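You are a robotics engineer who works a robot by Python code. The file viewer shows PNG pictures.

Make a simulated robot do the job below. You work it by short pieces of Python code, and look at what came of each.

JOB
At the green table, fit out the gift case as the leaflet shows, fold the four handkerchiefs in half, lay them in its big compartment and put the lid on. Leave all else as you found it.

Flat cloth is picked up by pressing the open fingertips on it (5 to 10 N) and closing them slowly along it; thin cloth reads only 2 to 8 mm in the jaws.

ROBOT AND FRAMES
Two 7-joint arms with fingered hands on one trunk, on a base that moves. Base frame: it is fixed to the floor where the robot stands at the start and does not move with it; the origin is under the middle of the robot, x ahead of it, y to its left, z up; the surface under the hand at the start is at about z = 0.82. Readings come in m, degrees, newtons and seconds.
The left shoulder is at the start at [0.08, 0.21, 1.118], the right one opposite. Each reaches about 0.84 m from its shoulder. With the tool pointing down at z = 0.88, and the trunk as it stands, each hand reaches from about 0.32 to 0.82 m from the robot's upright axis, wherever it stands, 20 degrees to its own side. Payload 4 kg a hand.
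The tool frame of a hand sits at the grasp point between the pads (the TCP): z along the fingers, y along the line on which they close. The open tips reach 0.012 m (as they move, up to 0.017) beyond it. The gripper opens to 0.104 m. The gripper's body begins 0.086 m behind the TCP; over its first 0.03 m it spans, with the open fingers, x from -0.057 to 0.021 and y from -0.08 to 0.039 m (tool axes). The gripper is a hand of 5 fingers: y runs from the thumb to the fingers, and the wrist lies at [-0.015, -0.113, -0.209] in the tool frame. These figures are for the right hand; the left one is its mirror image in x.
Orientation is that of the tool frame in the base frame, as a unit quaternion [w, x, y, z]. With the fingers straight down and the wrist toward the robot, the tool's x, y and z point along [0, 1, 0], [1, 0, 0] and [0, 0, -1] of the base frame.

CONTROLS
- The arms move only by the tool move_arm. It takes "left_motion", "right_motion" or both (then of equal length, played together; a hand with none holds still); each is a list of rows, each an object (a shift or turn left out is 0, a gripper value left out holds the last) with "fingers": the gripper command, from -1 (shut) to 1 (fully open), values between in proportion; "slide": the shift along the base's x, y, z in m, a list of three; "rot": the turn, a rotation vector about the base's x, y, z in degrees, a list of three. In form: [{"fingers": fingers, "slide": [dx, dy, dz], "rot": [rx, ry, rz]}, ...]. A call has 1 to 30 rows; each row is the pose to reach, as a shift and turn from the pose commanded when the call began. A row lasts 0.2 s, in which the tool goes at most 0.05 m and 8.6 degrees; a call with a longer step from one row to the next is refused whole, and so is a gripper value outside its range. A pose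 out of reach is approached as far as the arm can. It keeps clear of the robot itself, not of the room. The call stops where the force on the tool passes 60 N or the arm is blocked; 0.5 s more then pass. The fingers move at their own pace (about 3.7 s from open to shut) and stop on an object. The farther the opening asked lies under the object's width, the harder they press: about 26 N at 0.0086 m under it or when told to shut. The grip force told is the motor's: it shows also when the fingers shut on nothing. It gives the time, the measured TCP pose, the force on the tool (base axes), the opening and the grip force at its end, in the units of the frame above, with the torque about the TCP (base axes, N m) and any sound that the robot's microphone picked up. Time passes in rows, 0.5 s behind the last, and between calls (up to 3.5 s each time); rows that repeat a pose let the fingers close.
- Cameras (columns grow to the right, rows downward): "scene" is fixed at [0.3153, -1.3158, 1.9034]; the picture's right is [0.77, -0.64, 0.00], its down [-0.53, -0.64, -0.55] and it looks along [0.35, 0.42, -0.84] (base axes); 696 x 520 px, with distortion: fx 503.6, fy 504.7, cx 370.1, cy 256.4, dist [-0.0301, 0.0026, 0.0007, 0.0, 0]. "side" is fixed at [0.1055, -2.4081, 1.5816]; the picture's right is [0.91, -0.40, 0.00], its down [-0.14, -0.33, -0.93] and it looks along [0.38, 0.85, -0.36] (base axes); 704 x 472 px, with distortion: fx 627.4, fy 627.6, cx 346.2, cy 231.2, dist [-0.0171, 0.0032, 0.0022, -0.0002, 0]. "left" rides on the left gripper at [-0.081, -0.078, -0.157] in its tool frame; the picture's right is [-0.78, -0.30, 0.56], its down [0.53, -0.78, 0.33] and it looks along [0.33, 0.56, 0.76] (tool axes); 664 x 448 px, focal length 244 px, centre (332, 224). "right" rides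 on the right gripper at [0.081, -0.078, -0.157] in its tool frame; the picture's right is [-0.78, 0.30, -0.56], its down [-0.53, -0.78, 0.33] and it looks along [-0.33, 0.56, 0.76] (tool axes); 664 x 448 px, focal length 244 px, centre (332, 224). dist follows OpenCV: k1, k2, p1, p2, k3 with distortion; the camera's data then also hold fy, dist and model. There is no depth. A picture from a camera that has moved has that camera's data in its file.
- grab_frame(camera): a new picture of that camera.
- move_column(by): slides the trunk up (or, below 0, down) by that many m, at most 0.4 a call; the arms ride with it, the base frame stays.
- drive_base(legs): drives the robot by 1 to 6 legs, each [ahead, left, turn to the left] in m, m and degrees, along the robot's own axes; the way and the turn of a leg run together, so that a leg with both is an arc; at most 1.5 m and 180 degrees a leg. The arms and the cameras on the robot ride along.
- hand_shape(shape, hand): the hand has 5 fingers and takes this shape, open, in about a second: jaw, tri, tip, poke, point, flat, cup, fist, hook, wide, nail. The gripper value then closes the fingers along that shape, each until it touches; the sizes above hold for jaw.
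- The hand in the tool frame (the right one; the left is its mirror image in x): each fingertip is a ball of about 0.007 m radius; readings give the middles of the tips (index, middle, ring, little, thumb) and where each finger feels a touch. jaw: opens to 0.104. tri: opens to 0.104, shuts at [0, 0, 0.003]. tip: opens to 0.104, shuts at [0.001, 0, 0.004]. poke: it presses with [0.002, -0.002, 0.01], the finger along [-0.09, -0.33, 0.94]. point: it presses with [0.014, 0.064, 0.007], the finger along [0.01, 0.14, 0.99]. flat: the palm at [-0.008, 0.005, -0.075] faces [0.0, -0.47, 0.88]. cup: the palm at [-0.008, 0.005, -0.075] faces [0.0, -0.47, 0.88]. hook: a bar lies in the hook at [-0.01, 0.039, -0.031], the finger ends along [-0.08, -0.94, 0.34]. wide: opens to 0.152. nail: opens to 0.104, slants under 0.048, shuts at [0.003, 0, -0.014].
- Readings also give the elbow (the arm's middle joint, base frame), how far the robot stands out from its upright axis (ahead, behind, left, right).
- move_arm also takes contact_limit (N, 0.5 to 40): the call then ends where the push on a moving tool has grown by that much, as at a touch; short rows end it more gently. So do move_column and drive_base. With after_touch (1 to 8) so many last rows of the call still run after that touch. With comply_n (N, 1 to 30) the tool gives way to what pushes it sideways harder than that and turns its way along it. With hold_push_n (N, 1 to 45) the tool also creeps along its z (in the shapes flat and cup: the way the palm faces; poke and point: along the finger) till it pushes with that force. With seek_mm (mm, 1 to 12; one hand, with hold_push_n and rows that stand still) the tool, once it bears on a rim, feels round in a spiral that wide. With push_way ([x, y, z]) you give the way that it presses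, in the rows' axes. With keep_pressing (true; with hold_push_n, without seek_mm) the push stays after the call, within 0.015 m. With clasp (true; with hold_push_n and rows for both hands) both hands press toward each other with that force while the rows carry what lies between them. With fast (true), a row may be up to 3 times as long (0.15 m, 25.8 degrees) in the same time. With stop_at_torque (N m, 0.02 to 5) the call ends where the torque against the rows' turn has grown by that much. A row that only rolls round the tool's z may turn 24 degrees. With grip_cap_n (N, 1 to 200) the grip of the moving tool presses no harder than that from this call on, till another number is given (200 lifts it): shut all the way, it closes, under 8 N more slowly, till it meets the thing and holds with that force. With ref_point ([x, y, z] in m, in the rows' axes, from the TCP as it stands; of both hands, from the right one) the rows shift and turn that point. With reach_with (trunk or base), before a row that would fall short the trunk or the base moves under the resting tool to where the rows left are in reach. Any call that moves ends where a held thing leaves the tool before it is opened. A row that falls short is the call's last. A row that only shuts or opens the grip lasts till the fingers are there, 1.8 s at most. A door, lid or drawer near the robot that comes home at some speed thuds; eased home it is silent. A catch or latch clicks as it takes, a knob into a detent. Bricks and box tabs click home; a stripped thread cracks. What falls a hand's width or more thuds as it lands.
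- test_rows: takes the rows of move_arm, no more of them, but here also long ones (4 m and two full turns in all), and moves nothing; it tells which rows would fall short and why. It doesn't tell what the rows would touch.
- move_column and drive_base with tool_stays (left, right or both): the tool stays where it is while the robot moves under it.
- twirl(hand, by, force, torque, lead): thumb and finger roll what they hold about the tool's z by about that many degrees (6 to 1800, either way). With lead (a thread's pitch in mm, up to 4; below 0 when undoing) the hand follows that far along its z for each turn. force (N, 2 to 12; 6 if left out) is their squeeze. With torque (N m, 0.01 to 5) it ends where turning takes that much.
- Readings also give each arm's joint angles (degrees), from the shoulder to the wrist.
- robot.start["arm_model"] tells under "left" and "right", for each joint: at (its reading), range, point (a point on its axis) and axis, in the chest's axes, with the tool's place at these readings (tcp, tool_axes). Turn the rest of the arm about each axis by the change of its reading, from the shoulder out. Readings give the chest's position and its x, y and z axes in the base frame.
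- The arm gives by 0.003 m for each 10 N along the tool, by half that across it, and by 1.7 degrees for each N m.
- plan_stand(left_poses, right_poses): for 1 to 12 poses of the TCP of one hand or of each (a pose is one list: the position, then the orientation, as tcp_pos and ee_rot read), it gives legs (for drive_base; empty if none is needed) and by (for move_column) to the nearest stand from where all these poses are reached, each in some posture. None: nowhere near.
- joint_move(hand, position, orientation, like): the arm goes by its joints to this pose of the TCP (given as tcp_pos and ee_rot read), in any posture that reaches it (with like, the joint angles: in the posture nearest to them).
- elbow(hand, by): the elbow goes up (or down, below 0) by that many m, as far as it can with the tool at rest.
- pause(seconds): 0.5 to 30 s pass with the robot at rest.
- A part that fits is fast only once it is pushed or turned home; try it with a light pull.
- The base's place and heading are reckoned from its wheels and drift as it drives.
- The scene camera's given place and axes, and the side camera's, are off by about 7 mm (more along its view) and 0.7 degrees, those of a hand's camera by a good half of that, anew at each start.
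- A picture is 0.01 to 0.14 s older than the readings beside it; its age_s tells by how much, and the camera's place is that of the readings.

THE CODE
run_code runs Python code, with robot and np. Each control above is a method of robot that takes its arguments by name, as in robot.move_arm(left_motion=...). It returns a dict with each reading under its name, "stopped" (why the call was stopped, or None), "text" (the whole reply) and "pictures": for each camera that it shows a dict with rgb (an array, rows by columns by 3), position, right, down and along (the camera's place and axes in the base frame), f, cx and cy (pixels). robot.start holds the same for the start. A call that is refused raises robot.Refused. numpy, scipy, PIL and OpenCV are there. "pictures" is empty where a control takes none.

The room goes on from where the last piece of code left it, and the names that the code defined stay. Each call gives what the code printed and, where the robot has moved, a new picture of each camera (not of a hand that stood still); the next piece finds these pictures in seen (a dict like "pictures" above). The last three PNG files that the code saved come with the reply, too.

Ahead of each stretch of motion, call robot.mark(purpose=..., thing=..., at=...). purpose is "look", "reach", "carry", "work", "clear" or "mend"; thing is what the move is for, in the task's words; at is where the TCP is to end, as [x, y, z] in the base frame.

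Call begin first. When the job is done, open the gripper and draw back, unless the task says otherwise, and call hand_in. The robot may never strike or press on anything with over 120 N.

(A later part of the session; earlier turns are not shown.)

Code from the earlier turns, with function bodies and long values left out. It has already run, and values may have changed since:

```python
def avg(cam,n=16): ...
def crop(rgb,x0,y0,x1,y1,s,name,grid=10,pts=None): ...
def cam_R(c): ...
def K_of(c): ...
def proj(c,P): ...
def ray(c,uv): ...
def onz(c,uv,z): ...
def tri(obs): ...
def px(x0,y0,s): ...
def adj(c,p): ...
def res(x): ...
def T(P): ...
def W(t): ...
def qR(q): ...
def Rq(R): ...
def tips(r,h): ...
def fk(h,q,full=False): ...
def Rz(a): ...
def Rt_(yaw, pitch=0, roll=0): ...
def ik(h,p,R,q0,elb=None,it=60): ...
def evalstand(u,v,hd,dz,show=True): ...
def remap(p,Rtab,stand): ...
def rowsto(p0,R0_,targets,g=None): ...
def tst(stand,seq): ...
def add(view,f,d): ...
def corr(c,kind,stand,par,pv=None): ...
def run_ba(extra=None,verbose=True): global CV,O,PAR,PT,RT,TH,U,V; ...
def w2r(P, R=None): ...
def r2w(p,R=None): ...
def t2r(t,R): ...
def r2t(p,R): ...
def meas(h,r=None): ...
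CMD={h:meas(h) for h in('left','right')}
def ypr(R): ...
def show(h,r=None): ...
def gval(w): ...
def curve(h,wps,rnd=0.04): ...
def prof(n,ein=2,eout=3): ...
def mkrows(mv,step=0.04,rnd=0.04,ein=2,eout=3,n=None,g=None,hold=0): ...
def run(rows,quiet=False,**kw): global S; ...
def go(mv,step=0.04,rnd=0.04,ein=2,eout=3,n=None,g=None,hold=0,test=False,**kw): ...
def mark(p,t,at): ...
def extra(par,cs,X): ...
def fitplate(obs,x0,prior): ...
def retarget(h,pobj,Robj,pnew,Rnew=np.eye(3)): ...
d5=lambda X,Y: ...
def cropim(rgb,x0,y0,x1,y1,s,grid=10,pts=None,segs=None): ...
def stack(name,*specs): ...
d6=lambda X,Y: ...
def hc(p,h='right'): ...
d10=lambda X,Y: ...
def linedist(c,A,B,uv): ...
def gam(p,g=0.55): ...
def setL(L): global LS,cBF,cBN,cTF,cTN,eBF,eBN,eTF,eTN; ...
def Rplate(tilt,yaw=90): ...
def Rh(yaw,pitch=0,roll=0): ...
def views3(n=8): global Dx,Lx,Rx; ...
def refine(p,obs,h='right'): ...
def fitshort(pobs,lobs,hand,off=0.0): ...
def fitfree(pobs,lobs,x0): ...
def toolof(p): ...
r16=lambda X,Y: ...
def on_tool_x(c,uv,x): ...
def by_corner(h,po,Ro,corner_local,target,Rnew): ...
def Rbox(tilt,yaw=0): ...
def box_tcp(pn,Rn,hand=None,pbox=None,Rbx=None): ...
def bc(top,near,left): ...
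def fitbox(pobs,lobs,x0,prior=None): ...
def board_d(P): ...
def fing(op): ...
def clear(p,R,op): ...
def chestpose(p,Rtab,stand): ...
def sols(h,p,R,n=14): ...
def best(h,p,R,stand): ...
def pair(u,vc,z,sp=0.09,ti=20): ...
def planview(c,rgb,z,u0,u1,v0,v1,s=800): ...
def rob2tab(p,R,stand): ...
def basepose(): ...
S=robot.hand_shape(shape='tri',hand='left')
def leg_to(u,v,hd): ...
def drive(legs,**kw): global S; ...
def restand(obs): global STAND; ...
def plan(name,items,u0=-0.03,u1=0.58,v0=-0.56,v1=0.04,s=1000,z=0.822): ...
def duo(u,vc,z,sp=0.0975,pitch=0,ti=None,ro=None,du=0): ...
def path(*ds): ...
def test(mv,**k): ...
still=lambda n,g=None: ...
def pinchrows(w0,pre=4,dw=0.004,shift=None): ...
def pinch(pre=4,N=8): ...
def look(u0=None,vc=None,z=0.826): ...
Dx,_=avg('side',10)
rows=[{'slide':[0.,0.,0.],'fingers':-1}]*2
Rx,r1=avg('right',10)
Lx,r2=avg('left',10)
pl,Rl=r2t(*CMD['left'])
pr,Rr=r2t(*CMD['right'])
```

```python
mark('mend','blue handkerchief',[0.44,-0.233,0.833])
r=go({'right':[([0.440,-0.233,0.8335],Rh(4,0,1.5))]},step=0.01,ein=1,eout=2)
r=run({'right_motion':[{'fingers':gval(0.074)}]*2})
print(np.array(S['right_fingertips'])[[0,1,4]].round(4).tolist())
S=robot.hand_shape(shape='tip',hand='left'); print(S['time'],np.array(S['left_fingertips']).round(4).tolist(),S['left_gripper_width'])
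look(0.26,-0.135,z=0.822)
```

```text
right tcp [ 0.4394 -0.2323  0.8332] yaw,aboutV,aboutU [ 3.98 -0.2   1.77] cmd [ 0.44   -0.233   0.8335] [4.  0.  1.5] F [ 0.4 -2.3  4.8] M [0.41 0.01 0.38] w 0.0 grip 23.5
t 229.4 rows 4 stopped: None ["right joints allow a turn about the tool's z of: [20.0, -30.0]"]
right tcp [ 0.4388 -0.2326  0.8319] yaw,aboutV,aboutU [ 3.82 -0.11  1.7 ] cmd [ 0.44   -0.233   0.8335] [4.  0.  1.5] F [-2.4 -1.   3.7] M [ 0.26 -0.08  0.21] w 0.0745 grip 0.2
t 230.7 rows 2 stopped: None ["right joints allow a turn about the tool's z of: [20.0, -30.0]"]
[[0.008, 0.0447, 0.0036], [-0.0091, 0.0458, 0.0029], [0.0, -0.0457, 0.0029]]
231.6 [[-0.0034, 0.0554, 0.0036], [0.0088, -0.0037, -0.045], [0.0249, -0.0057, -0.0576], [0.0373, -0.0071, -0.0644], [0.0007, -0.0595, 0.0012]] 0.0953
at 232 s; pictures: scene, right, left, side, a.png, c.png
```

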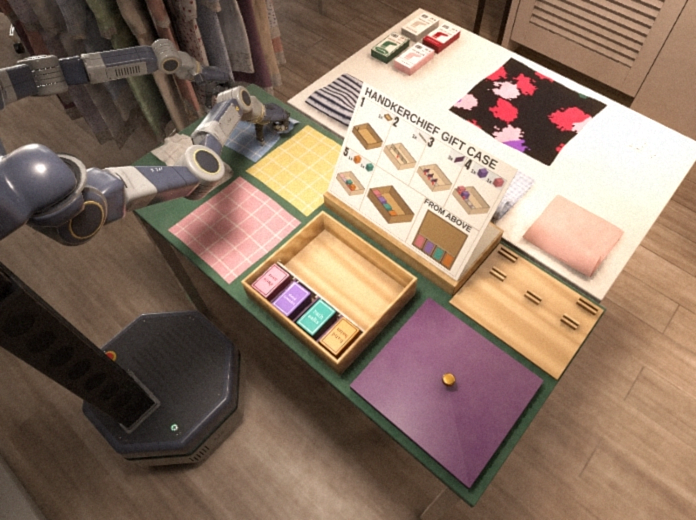

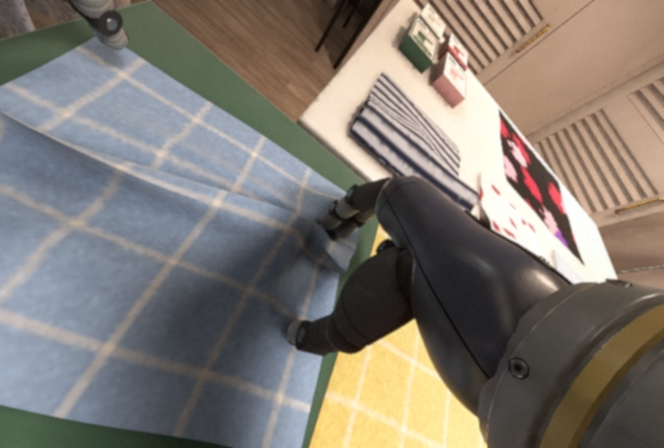

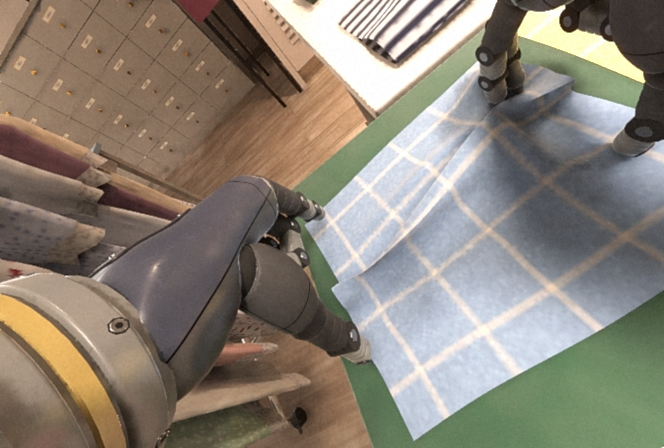

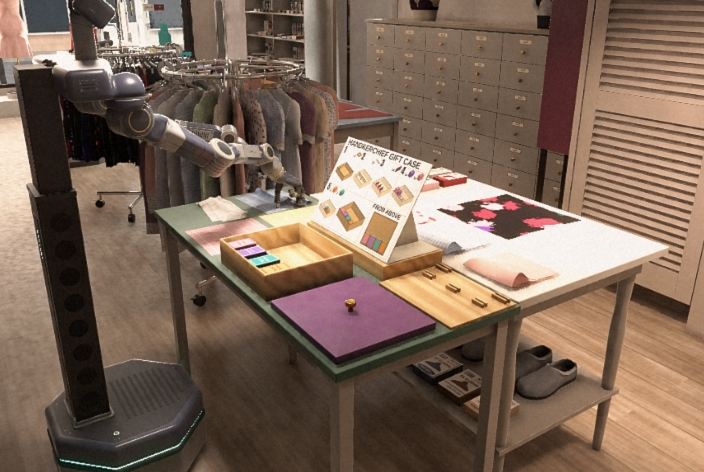

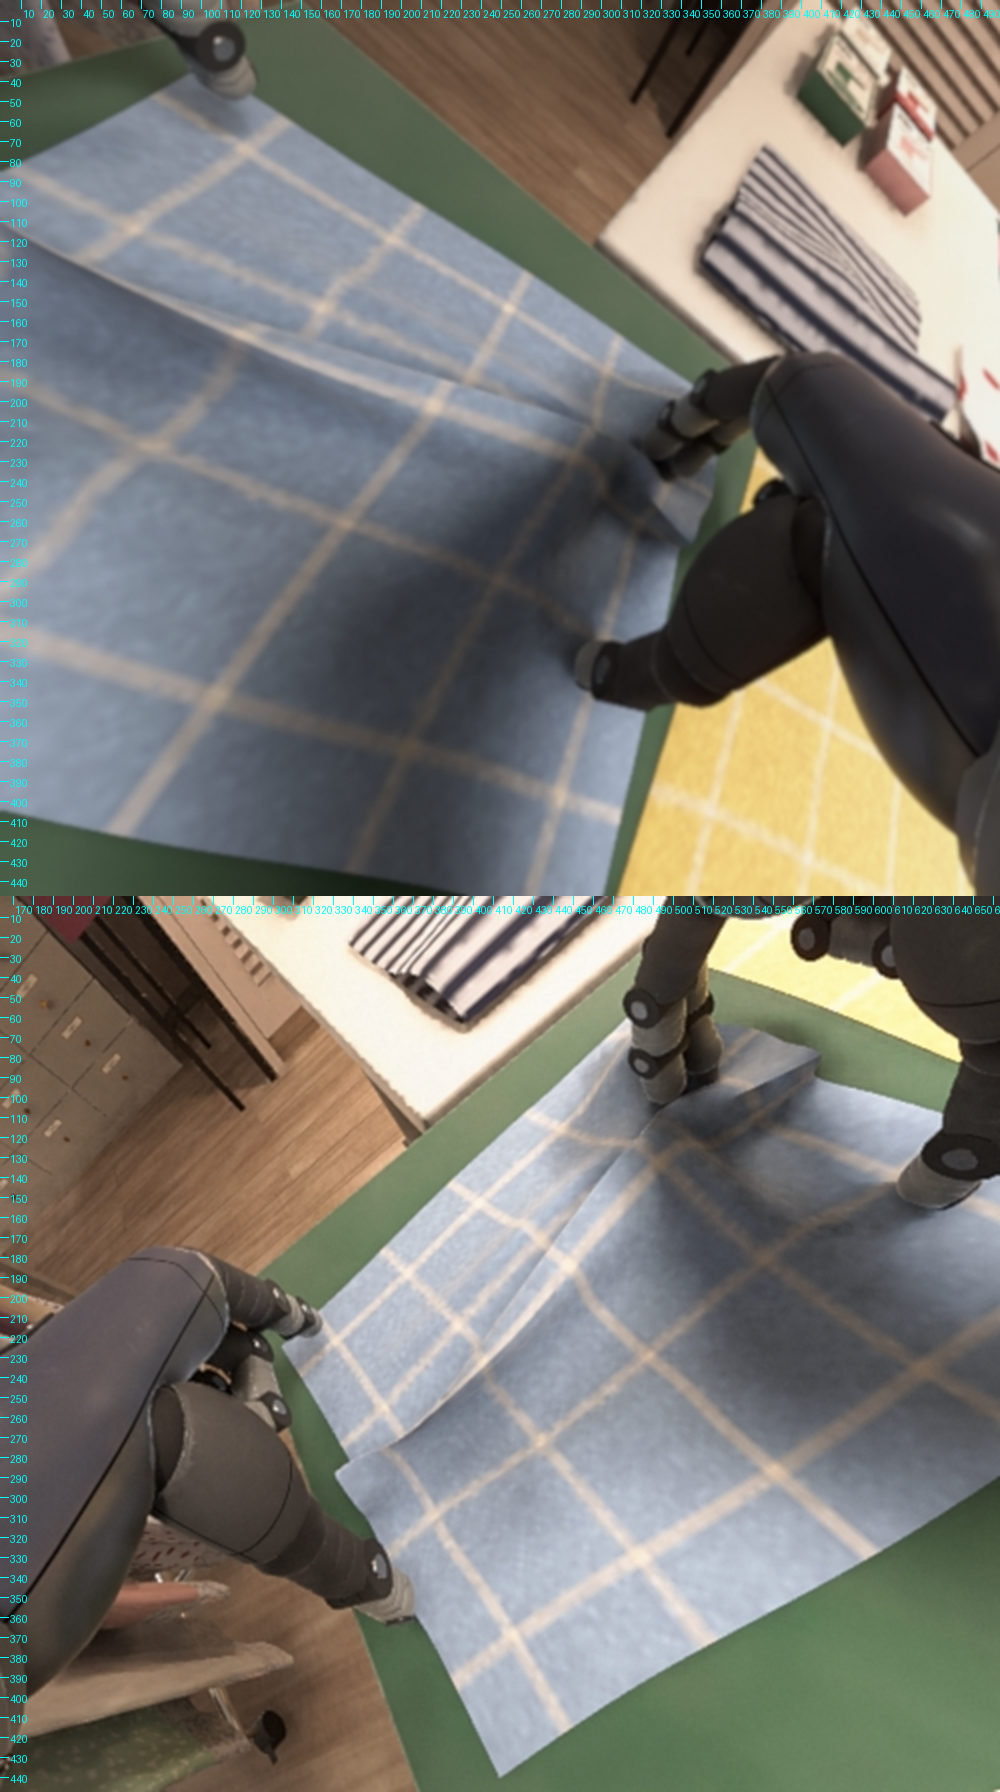

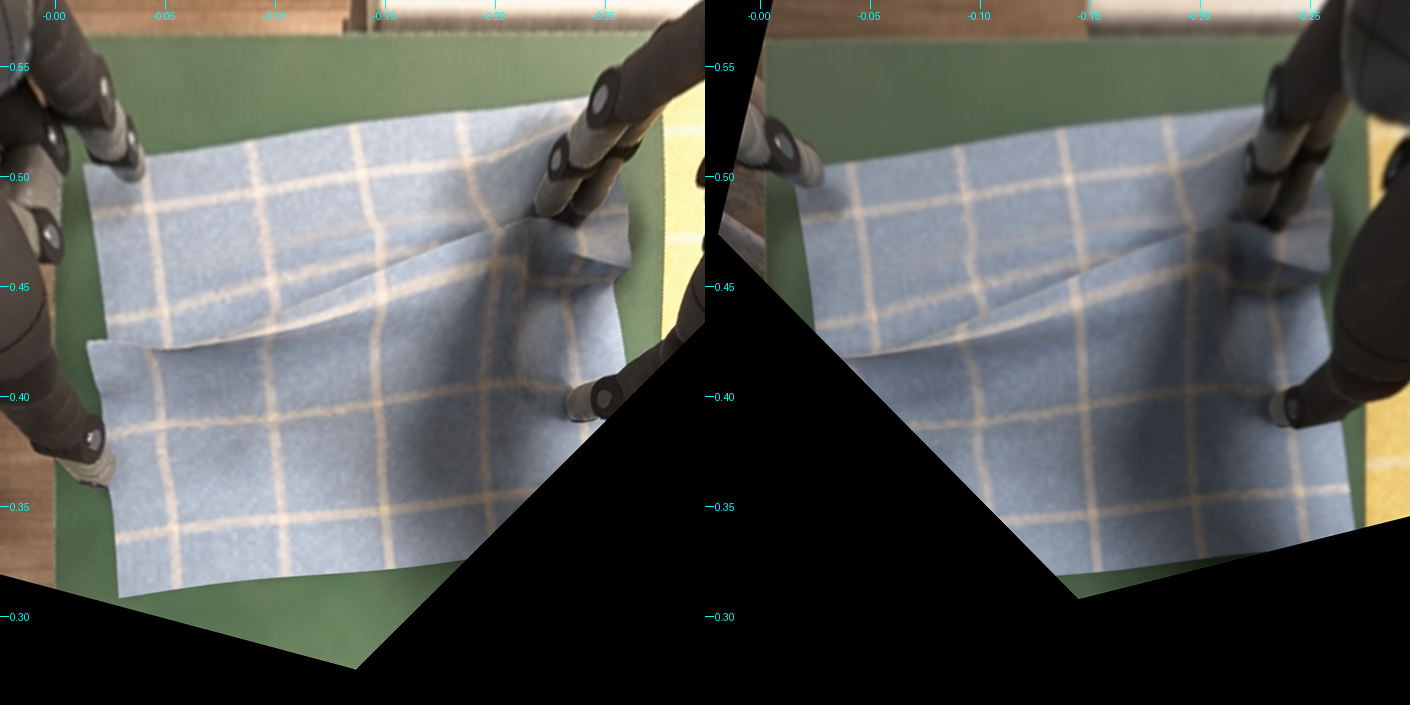

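```python
mark('mend','blue handkerchief',[0.409,-0.047,0.833])
rows=mkrows({'left':[([0.409,-0.047,0.857],Rh(-2,0,-2.5)),([0.409,-0.047,0.836],Rh(-2,0,-2.5))]},n=5,rnd=0.004,ein=0,eout=2,g=gval(0.04))
rows['left_motion']=[{'fingers':gval(0.04)}]+rows['left_motion']
r=run(rows)
r=run(still(5),hold_push_n=6.5,grip_cap_n=14)
def tipsyz(): print('L',np.array(S['left_fingertips'])[[0,1,4]].round(4).tolist(),'R',np.array(S['right_fingertips'])[[0,1,4]].round(4).tolist())
tipsyz()
def closerows(w0,w1,dw=0.005):
    ws={h:np.linspace(w0[h],w1[h],1+max(int(round((w0[k]-w1[k])/dw)) for k in w0))[1:] for h in w0}
    return {h+'_motion':[{'fingers':gval(w)} for w in ws[h]] for h in w0}
mark('work','blue handkerchief',[0.42,-0.14,0.833])
r=run(closerows({'right':0.074},{'right':0.039}))
tipsyz()
look(0.26,-0.135,z=0.822)
```

```text
left tcp [ 0.4091 -0.0471  0.8357] yaw,aboutV,aboutU [-2.19 -0.18 -2.45] cmd [ 0.409 -0.047  0.836] [-2.   0.  -2.5] F [1.2 0.2 2.6] M [-0.08  0.45  0.22] w 0.0417 grip 0.1
t 234.4 rows 6 stopped: None ["left joints allow a turn about the tool's z of: [60.0, -80.0]"]
left tcp [ 0.4086 -0.0473  0.8328] yaw,aboutV,aboutU [-2.19 -0.17 -2.61] cmd [ 0.4086 -0.0473  0.8328] [-2.19 -0.17 -2.61] F [ 1.8 -1.   5.9] M [0.07 0.57 0.34] w 0.0418 grip 0.0
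right tcp [ 0.4395 -0.2327  0.8321] yaw,aboutV,aboutU [ 3.98 -0.35  1.59] cmd [ 0.4395 -0.2327  0.8321] [ 3.98 -0.35  1.59] F [ 2.4 -1.1  5. ] M [ 0.28 -0.11  0.3 ] w 0.074 grip 0.1
t 235.8 rows 5 stopped: None ["left joints allow a turn about the tool's z of: [60.0, -80.0]", "right joints allow a turn about the tool's z of: [20.0, -30.0]"]
L [[0.0005, 0.027, 0.003], [0.0089, -0.0036, -0.047], [0.0009, -0.0284, 0.0027]] R [[0.008, 0.0447, 0.0036], [-0.0095, 0.0453, 0.0034], [0.0001, -0.045, 0.0027]]
right tcp [ 0.4387 -0.2327  0.8325] yaw,aboutV,aboutU [3.83 0.05 1.72] cmd [ 0.4387 -0.2327  0.8325] [3.83 0.05 1.72] F [-1.6 -3.9  4.7] M [ 0.52 -0.12  0.41] w 0.0391 grip 0.1
t 240.9 rows 7 stopped: stopped in row 7 (right hand): the held thing left the tool; the commanded pose is now the measured one ["right joints allow a turn about the tool's z of: [20.0, -30.0]", 'stopped in row 7 (right hand): the held thing left the tool; the commanded pose is now the measured one']
L [[0.0001, 0.0271, 0.0035], [0.0089, -0.0036, -0.047], [0.0015, -0.0298, 0.0035]] R [[0.0091, 0.0258, 0.0035], [-0.0078, 0.0267, 0.0036], [-0.001, -0.029, 0.0029]]
at 241 s; pictures: scene, right, left, side, a.png, c.png
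```

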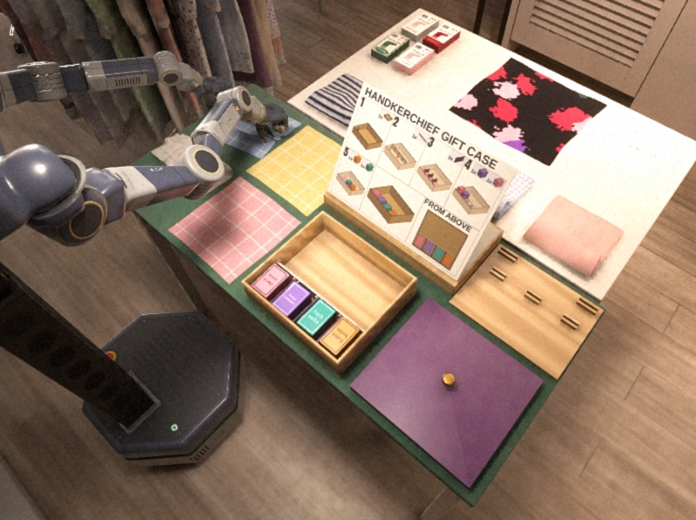

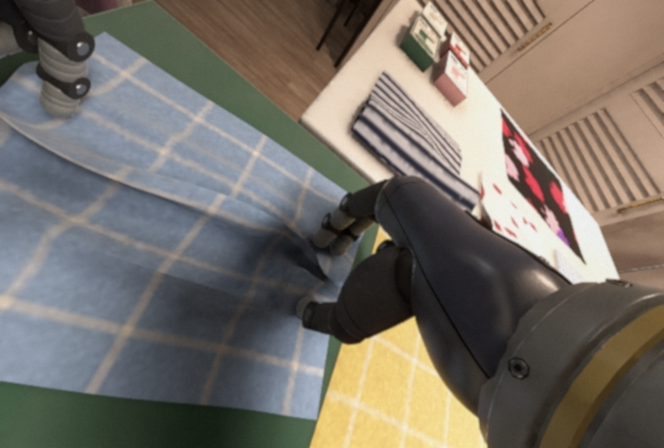

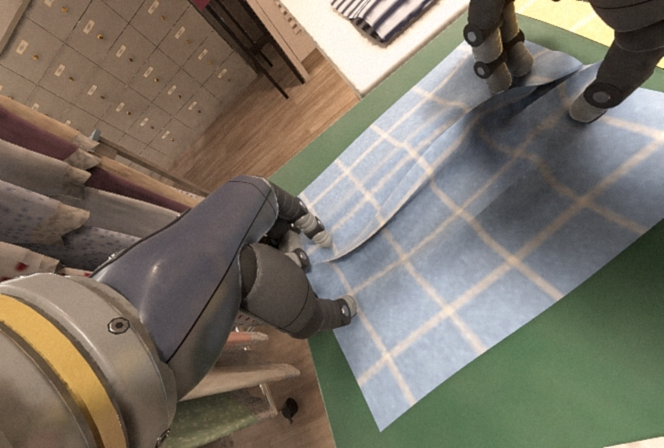

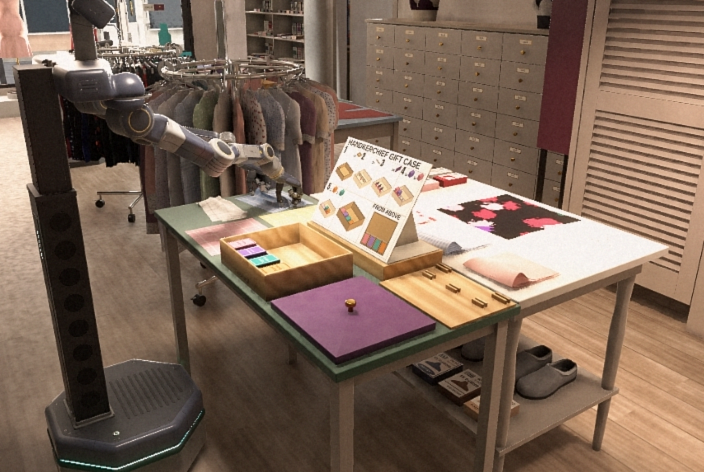

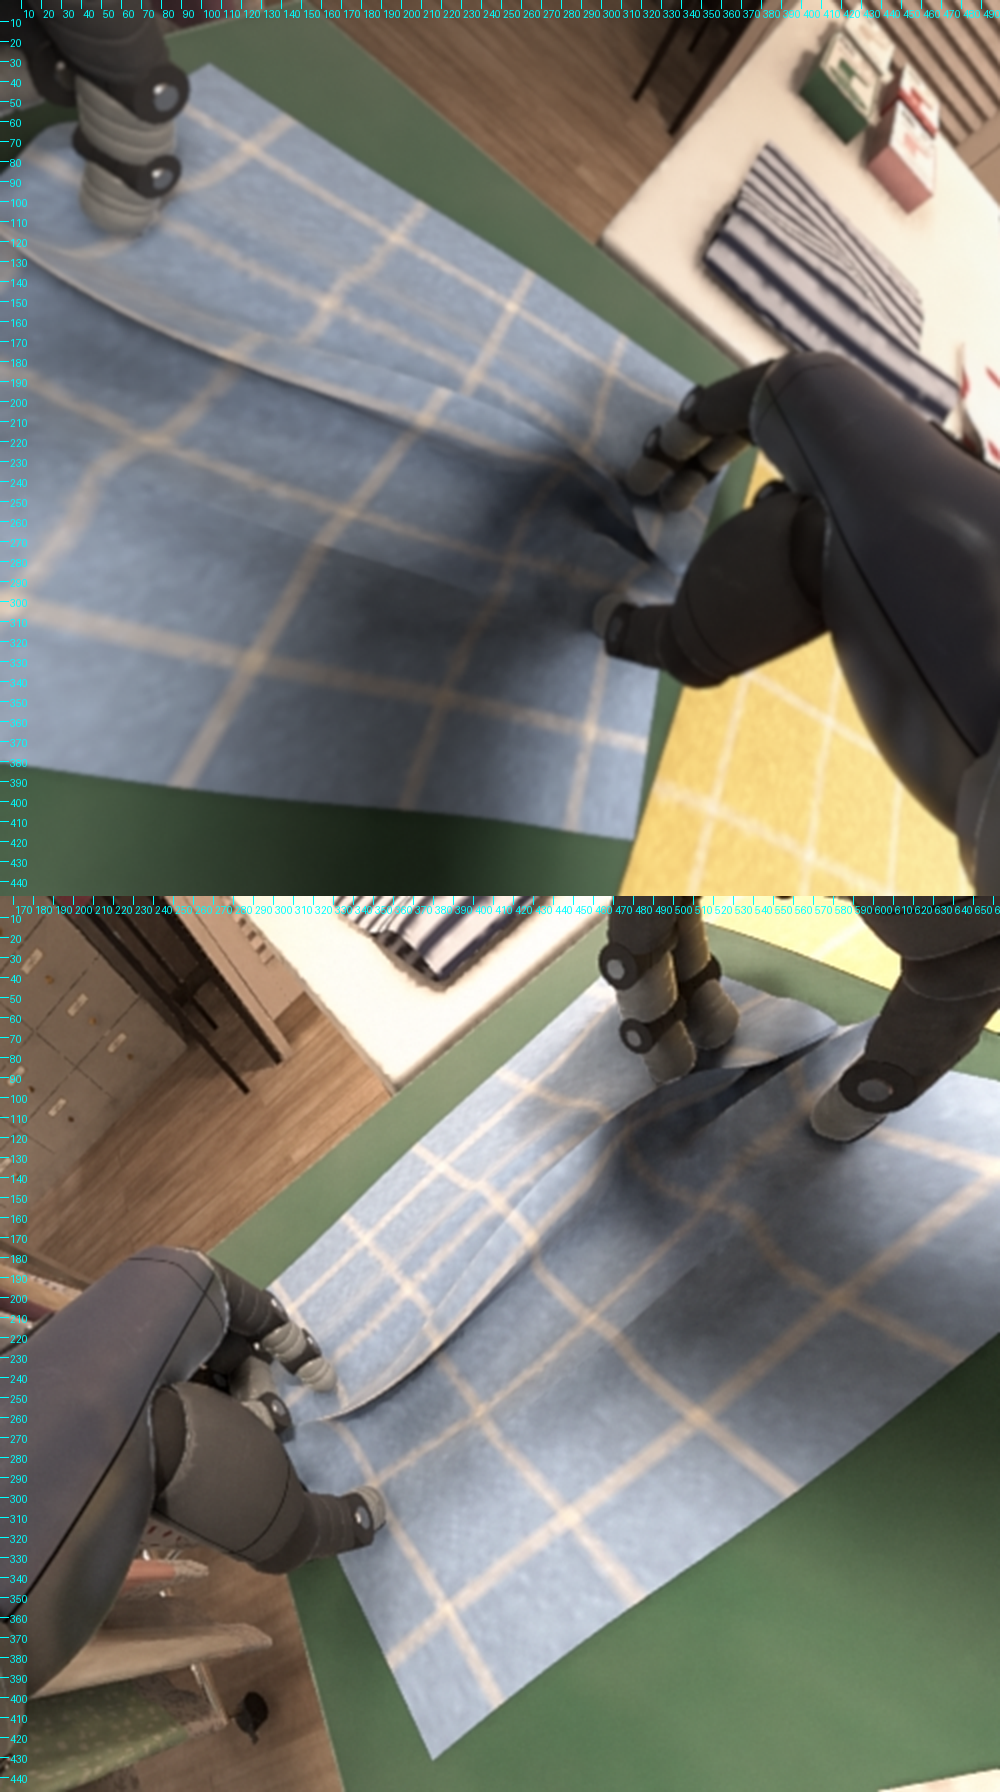

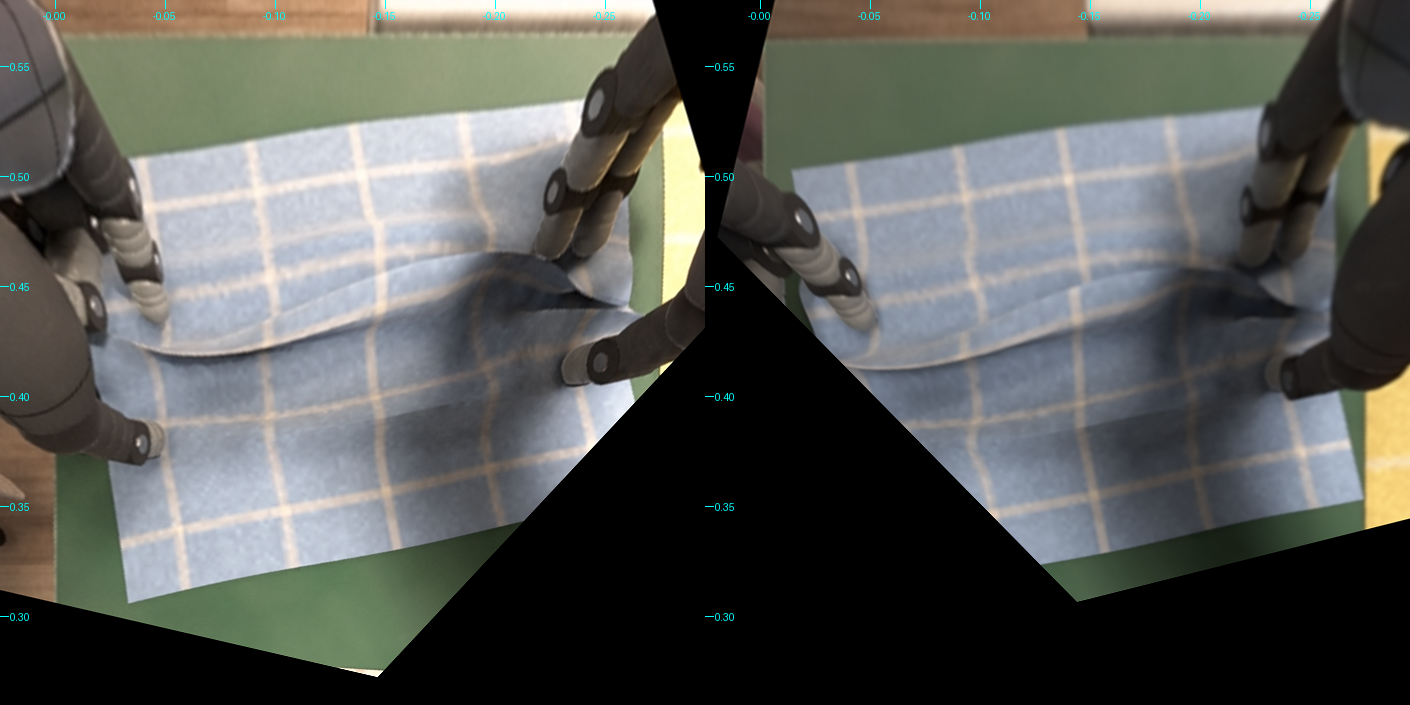

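```python
def close_steps(ws,hands=('left','right'),**kw):
    ws=list(ws)
    for attempt in range(4):
        rows=[{'fingers':(gval(w) if w>0 else -1)} for w in ws]
        r=run({h+'_motion':rows for h in hands},**kw); tipsyz()
        if not r['stopped']: return r
        import re
        k=int(re.search(r'row (\d+)',r['stopped']).group(1)); ws=ws[k:]
        if not ws: return r
r=close_steps([0.032,0.024,0.016,0],grip_cap_n=14)
look(0.26,-0.135,z=0.822)
```

```text
left tcp [ 0.4094 -0.0472  0.8337] yaw,aboutV,aboutU [-2.19 -0.17 -2.61] cmd [ 0.4086 -0.0473  0.8328] [-2.19 -0.17 -2.61] F [ 1.2 -0.8  2.6] M [0.03 0.37 0.24] w 0.01 grip 14.3
right tcp [ 0.4388 -0.2328  0.8323] yaw,aboutV,aboutU [3.99 0.05 1.72] cmd [ 0.4387 -0.2327  0.8325] [3.83 0.05 1.72] F [ 1.9 -0.6  2.4] M [0.47 0.31 0.29] w 0.0109 grip 14.0
t 242.8 rows 4 stopped: None ["left joints allow a turn about the tool's z of: [60.0, -80.0]", "right joints allow a turn about the tool's z of: [20.0, -30.0]"]
L [[-0.0014, 0.0066, 0.0024], [0.0083, -0.0027, -0.0582], [-0.0008, -0.0081, 0.0013]] R [[0.0081, 0.0101, 0.0022], [-0.0085, 0.0096, 0.0014], [0.002, -0.0051, 0.0003]]
at 244 s; pictures: scene, right, left, side, a.png, c.png
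```

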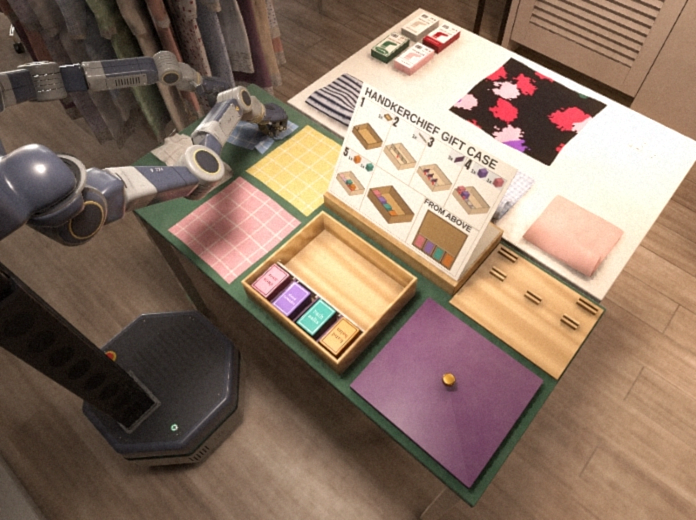

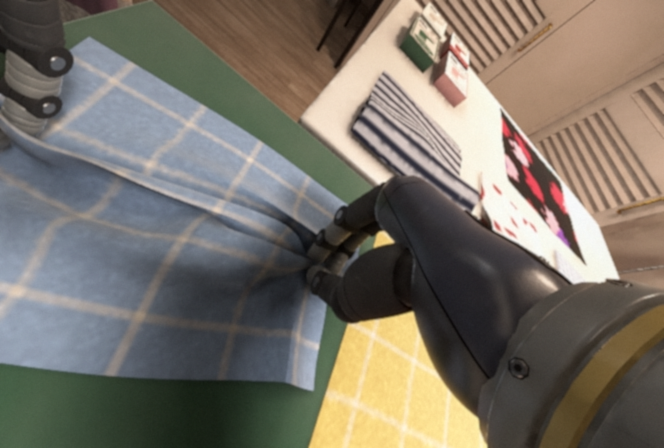

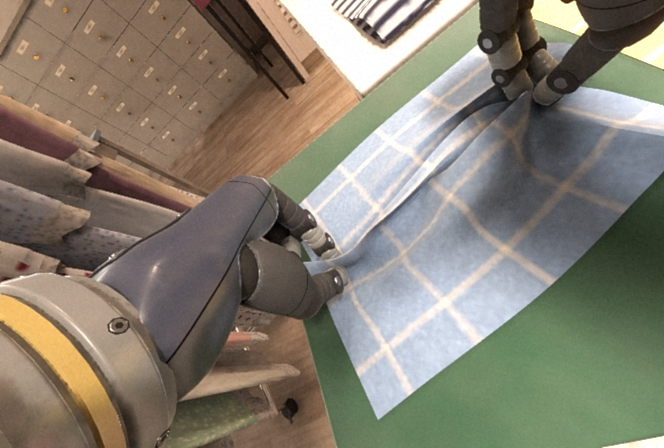

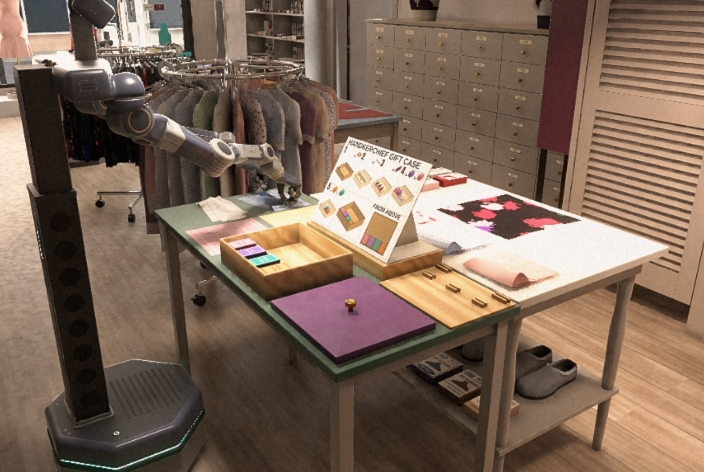

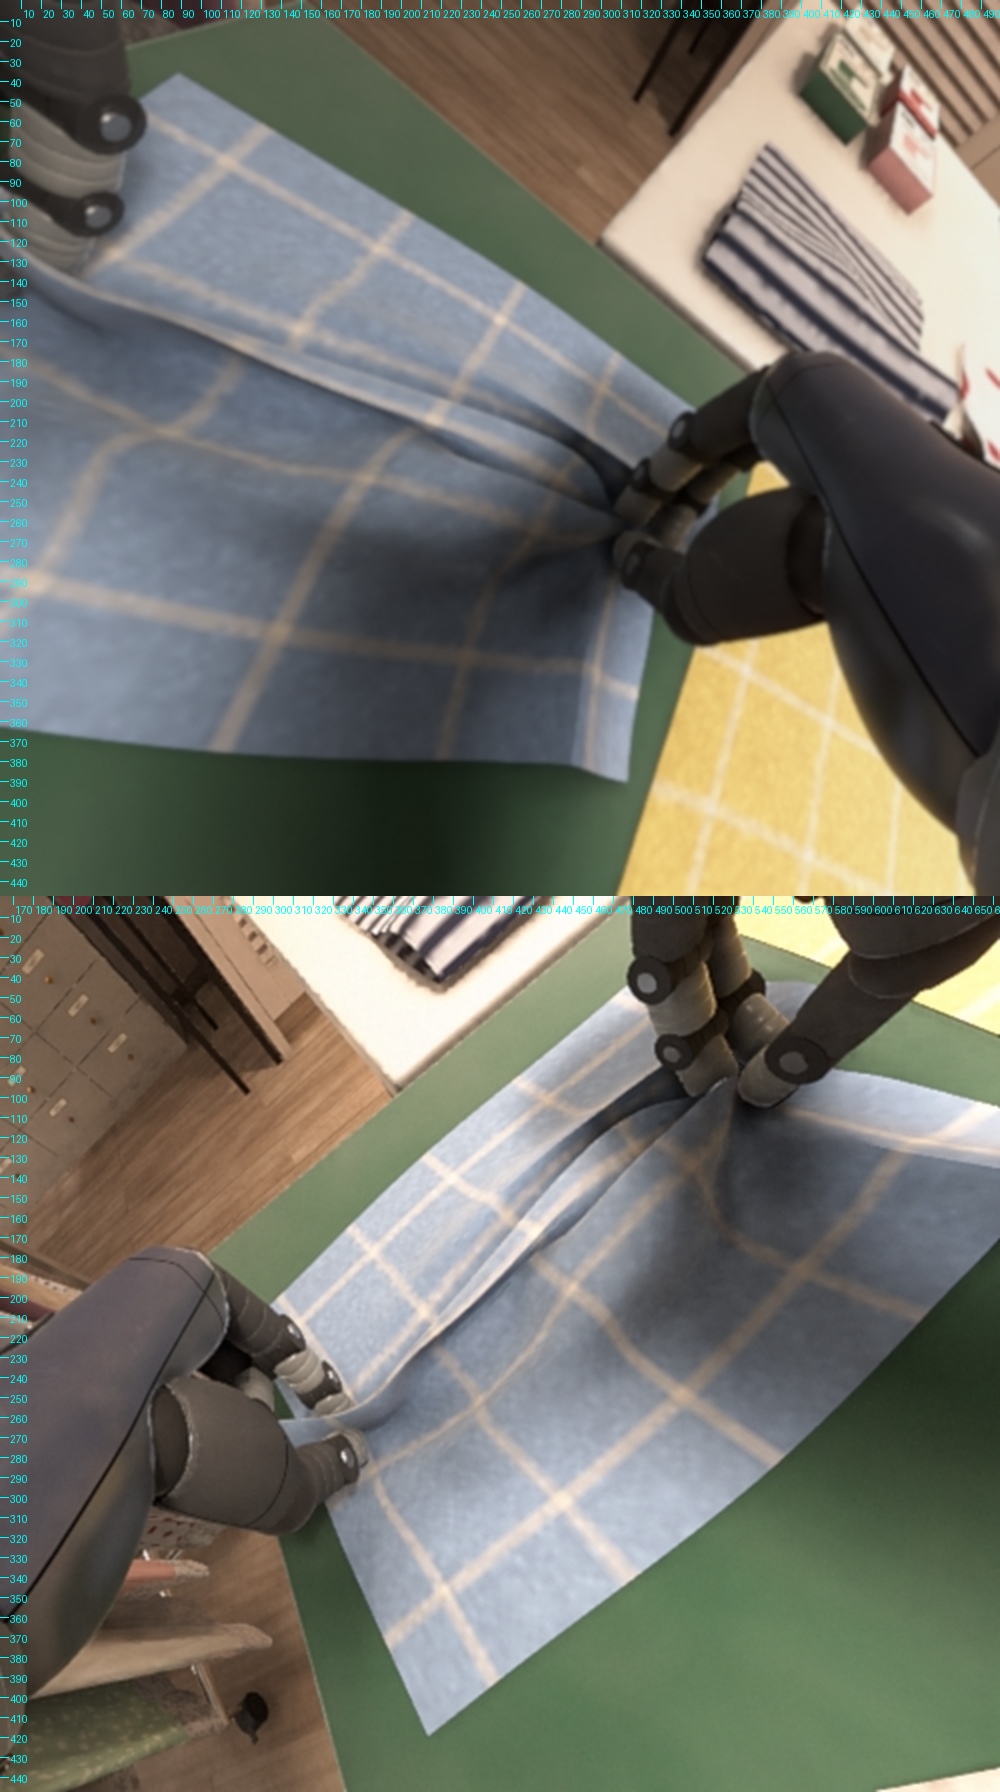

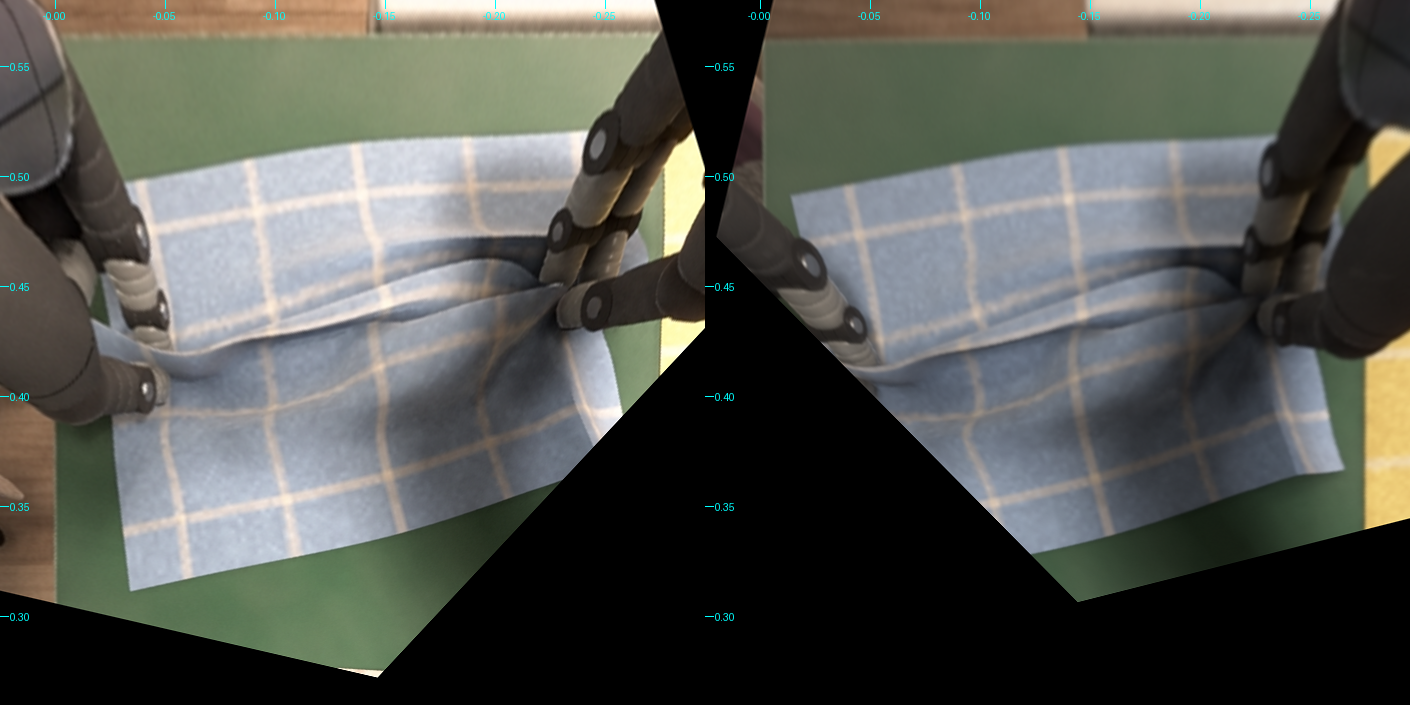

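```python
mv=path(duo(.415,-.138,.875,sp=0.095,du=-0.010),duo(.375,-.136,.945,sp=0.097),duo(.325,-.135,.955,sp=0.098))
assert test(mv,step=0.022,rnd=0.03)
mark('work','blue handkerchief',[0.325,-0.135,0.955])
r=go(mv,step=0.022,rnd=0.03,ein=3,eout=4); tipsyz()
views3(); Sx,_=avg('scene',6)
stack('a.png',(Rx,0,0,500,448,2),(Lx,164,0,664,448,2)); stack('b.png',(Dx,190,130,320,240,8),(Sx,160,60,300,190,7))
```

```text
['every row is in reach']
left tcp [ 0.3259 -0.0372  0.9544] yaw,aboutV,aboutU [-3.9  -0.04 -2.6 ] cmd [ 0.325 -0.037  0.955] [-4.   0.  -2.5] F [ 1.5 -1.4  0.6] M [0.13 0.32 0.21] w 0.0078 grip 14.0
right tcp [ 0.3248 -0.2336  0.9541] yaw,aboutV,aboutU [3.92 0.07 2.29] cmd [ 0.325 -0.233  0.955] [4.  0.  2.5] F [-0.7 -0.7  1.3] M [0.4  0.08 0.23] w 0.0072 grip 13.6
t 246.4 rows 12 stopped: None ["left joints allow a turn about the tool's z of: [120.0, -150.0]", "right joints allow a turn about the tool's z of: [90.0, -120.0]"]
L [[-0.0016, 0.0045, 0.0018], [0.0083, -0.0027, -0.0582], [-0.0008, -0.0081, 0.0013]] R [[0.0075, 0.0099, 0.004], [-0.0092, 0.0084, 0.0032], [0.0017, -0.0048, 0.0002]]
at 247 s; pictures: scene, right, left, side, a.png, b.png
```

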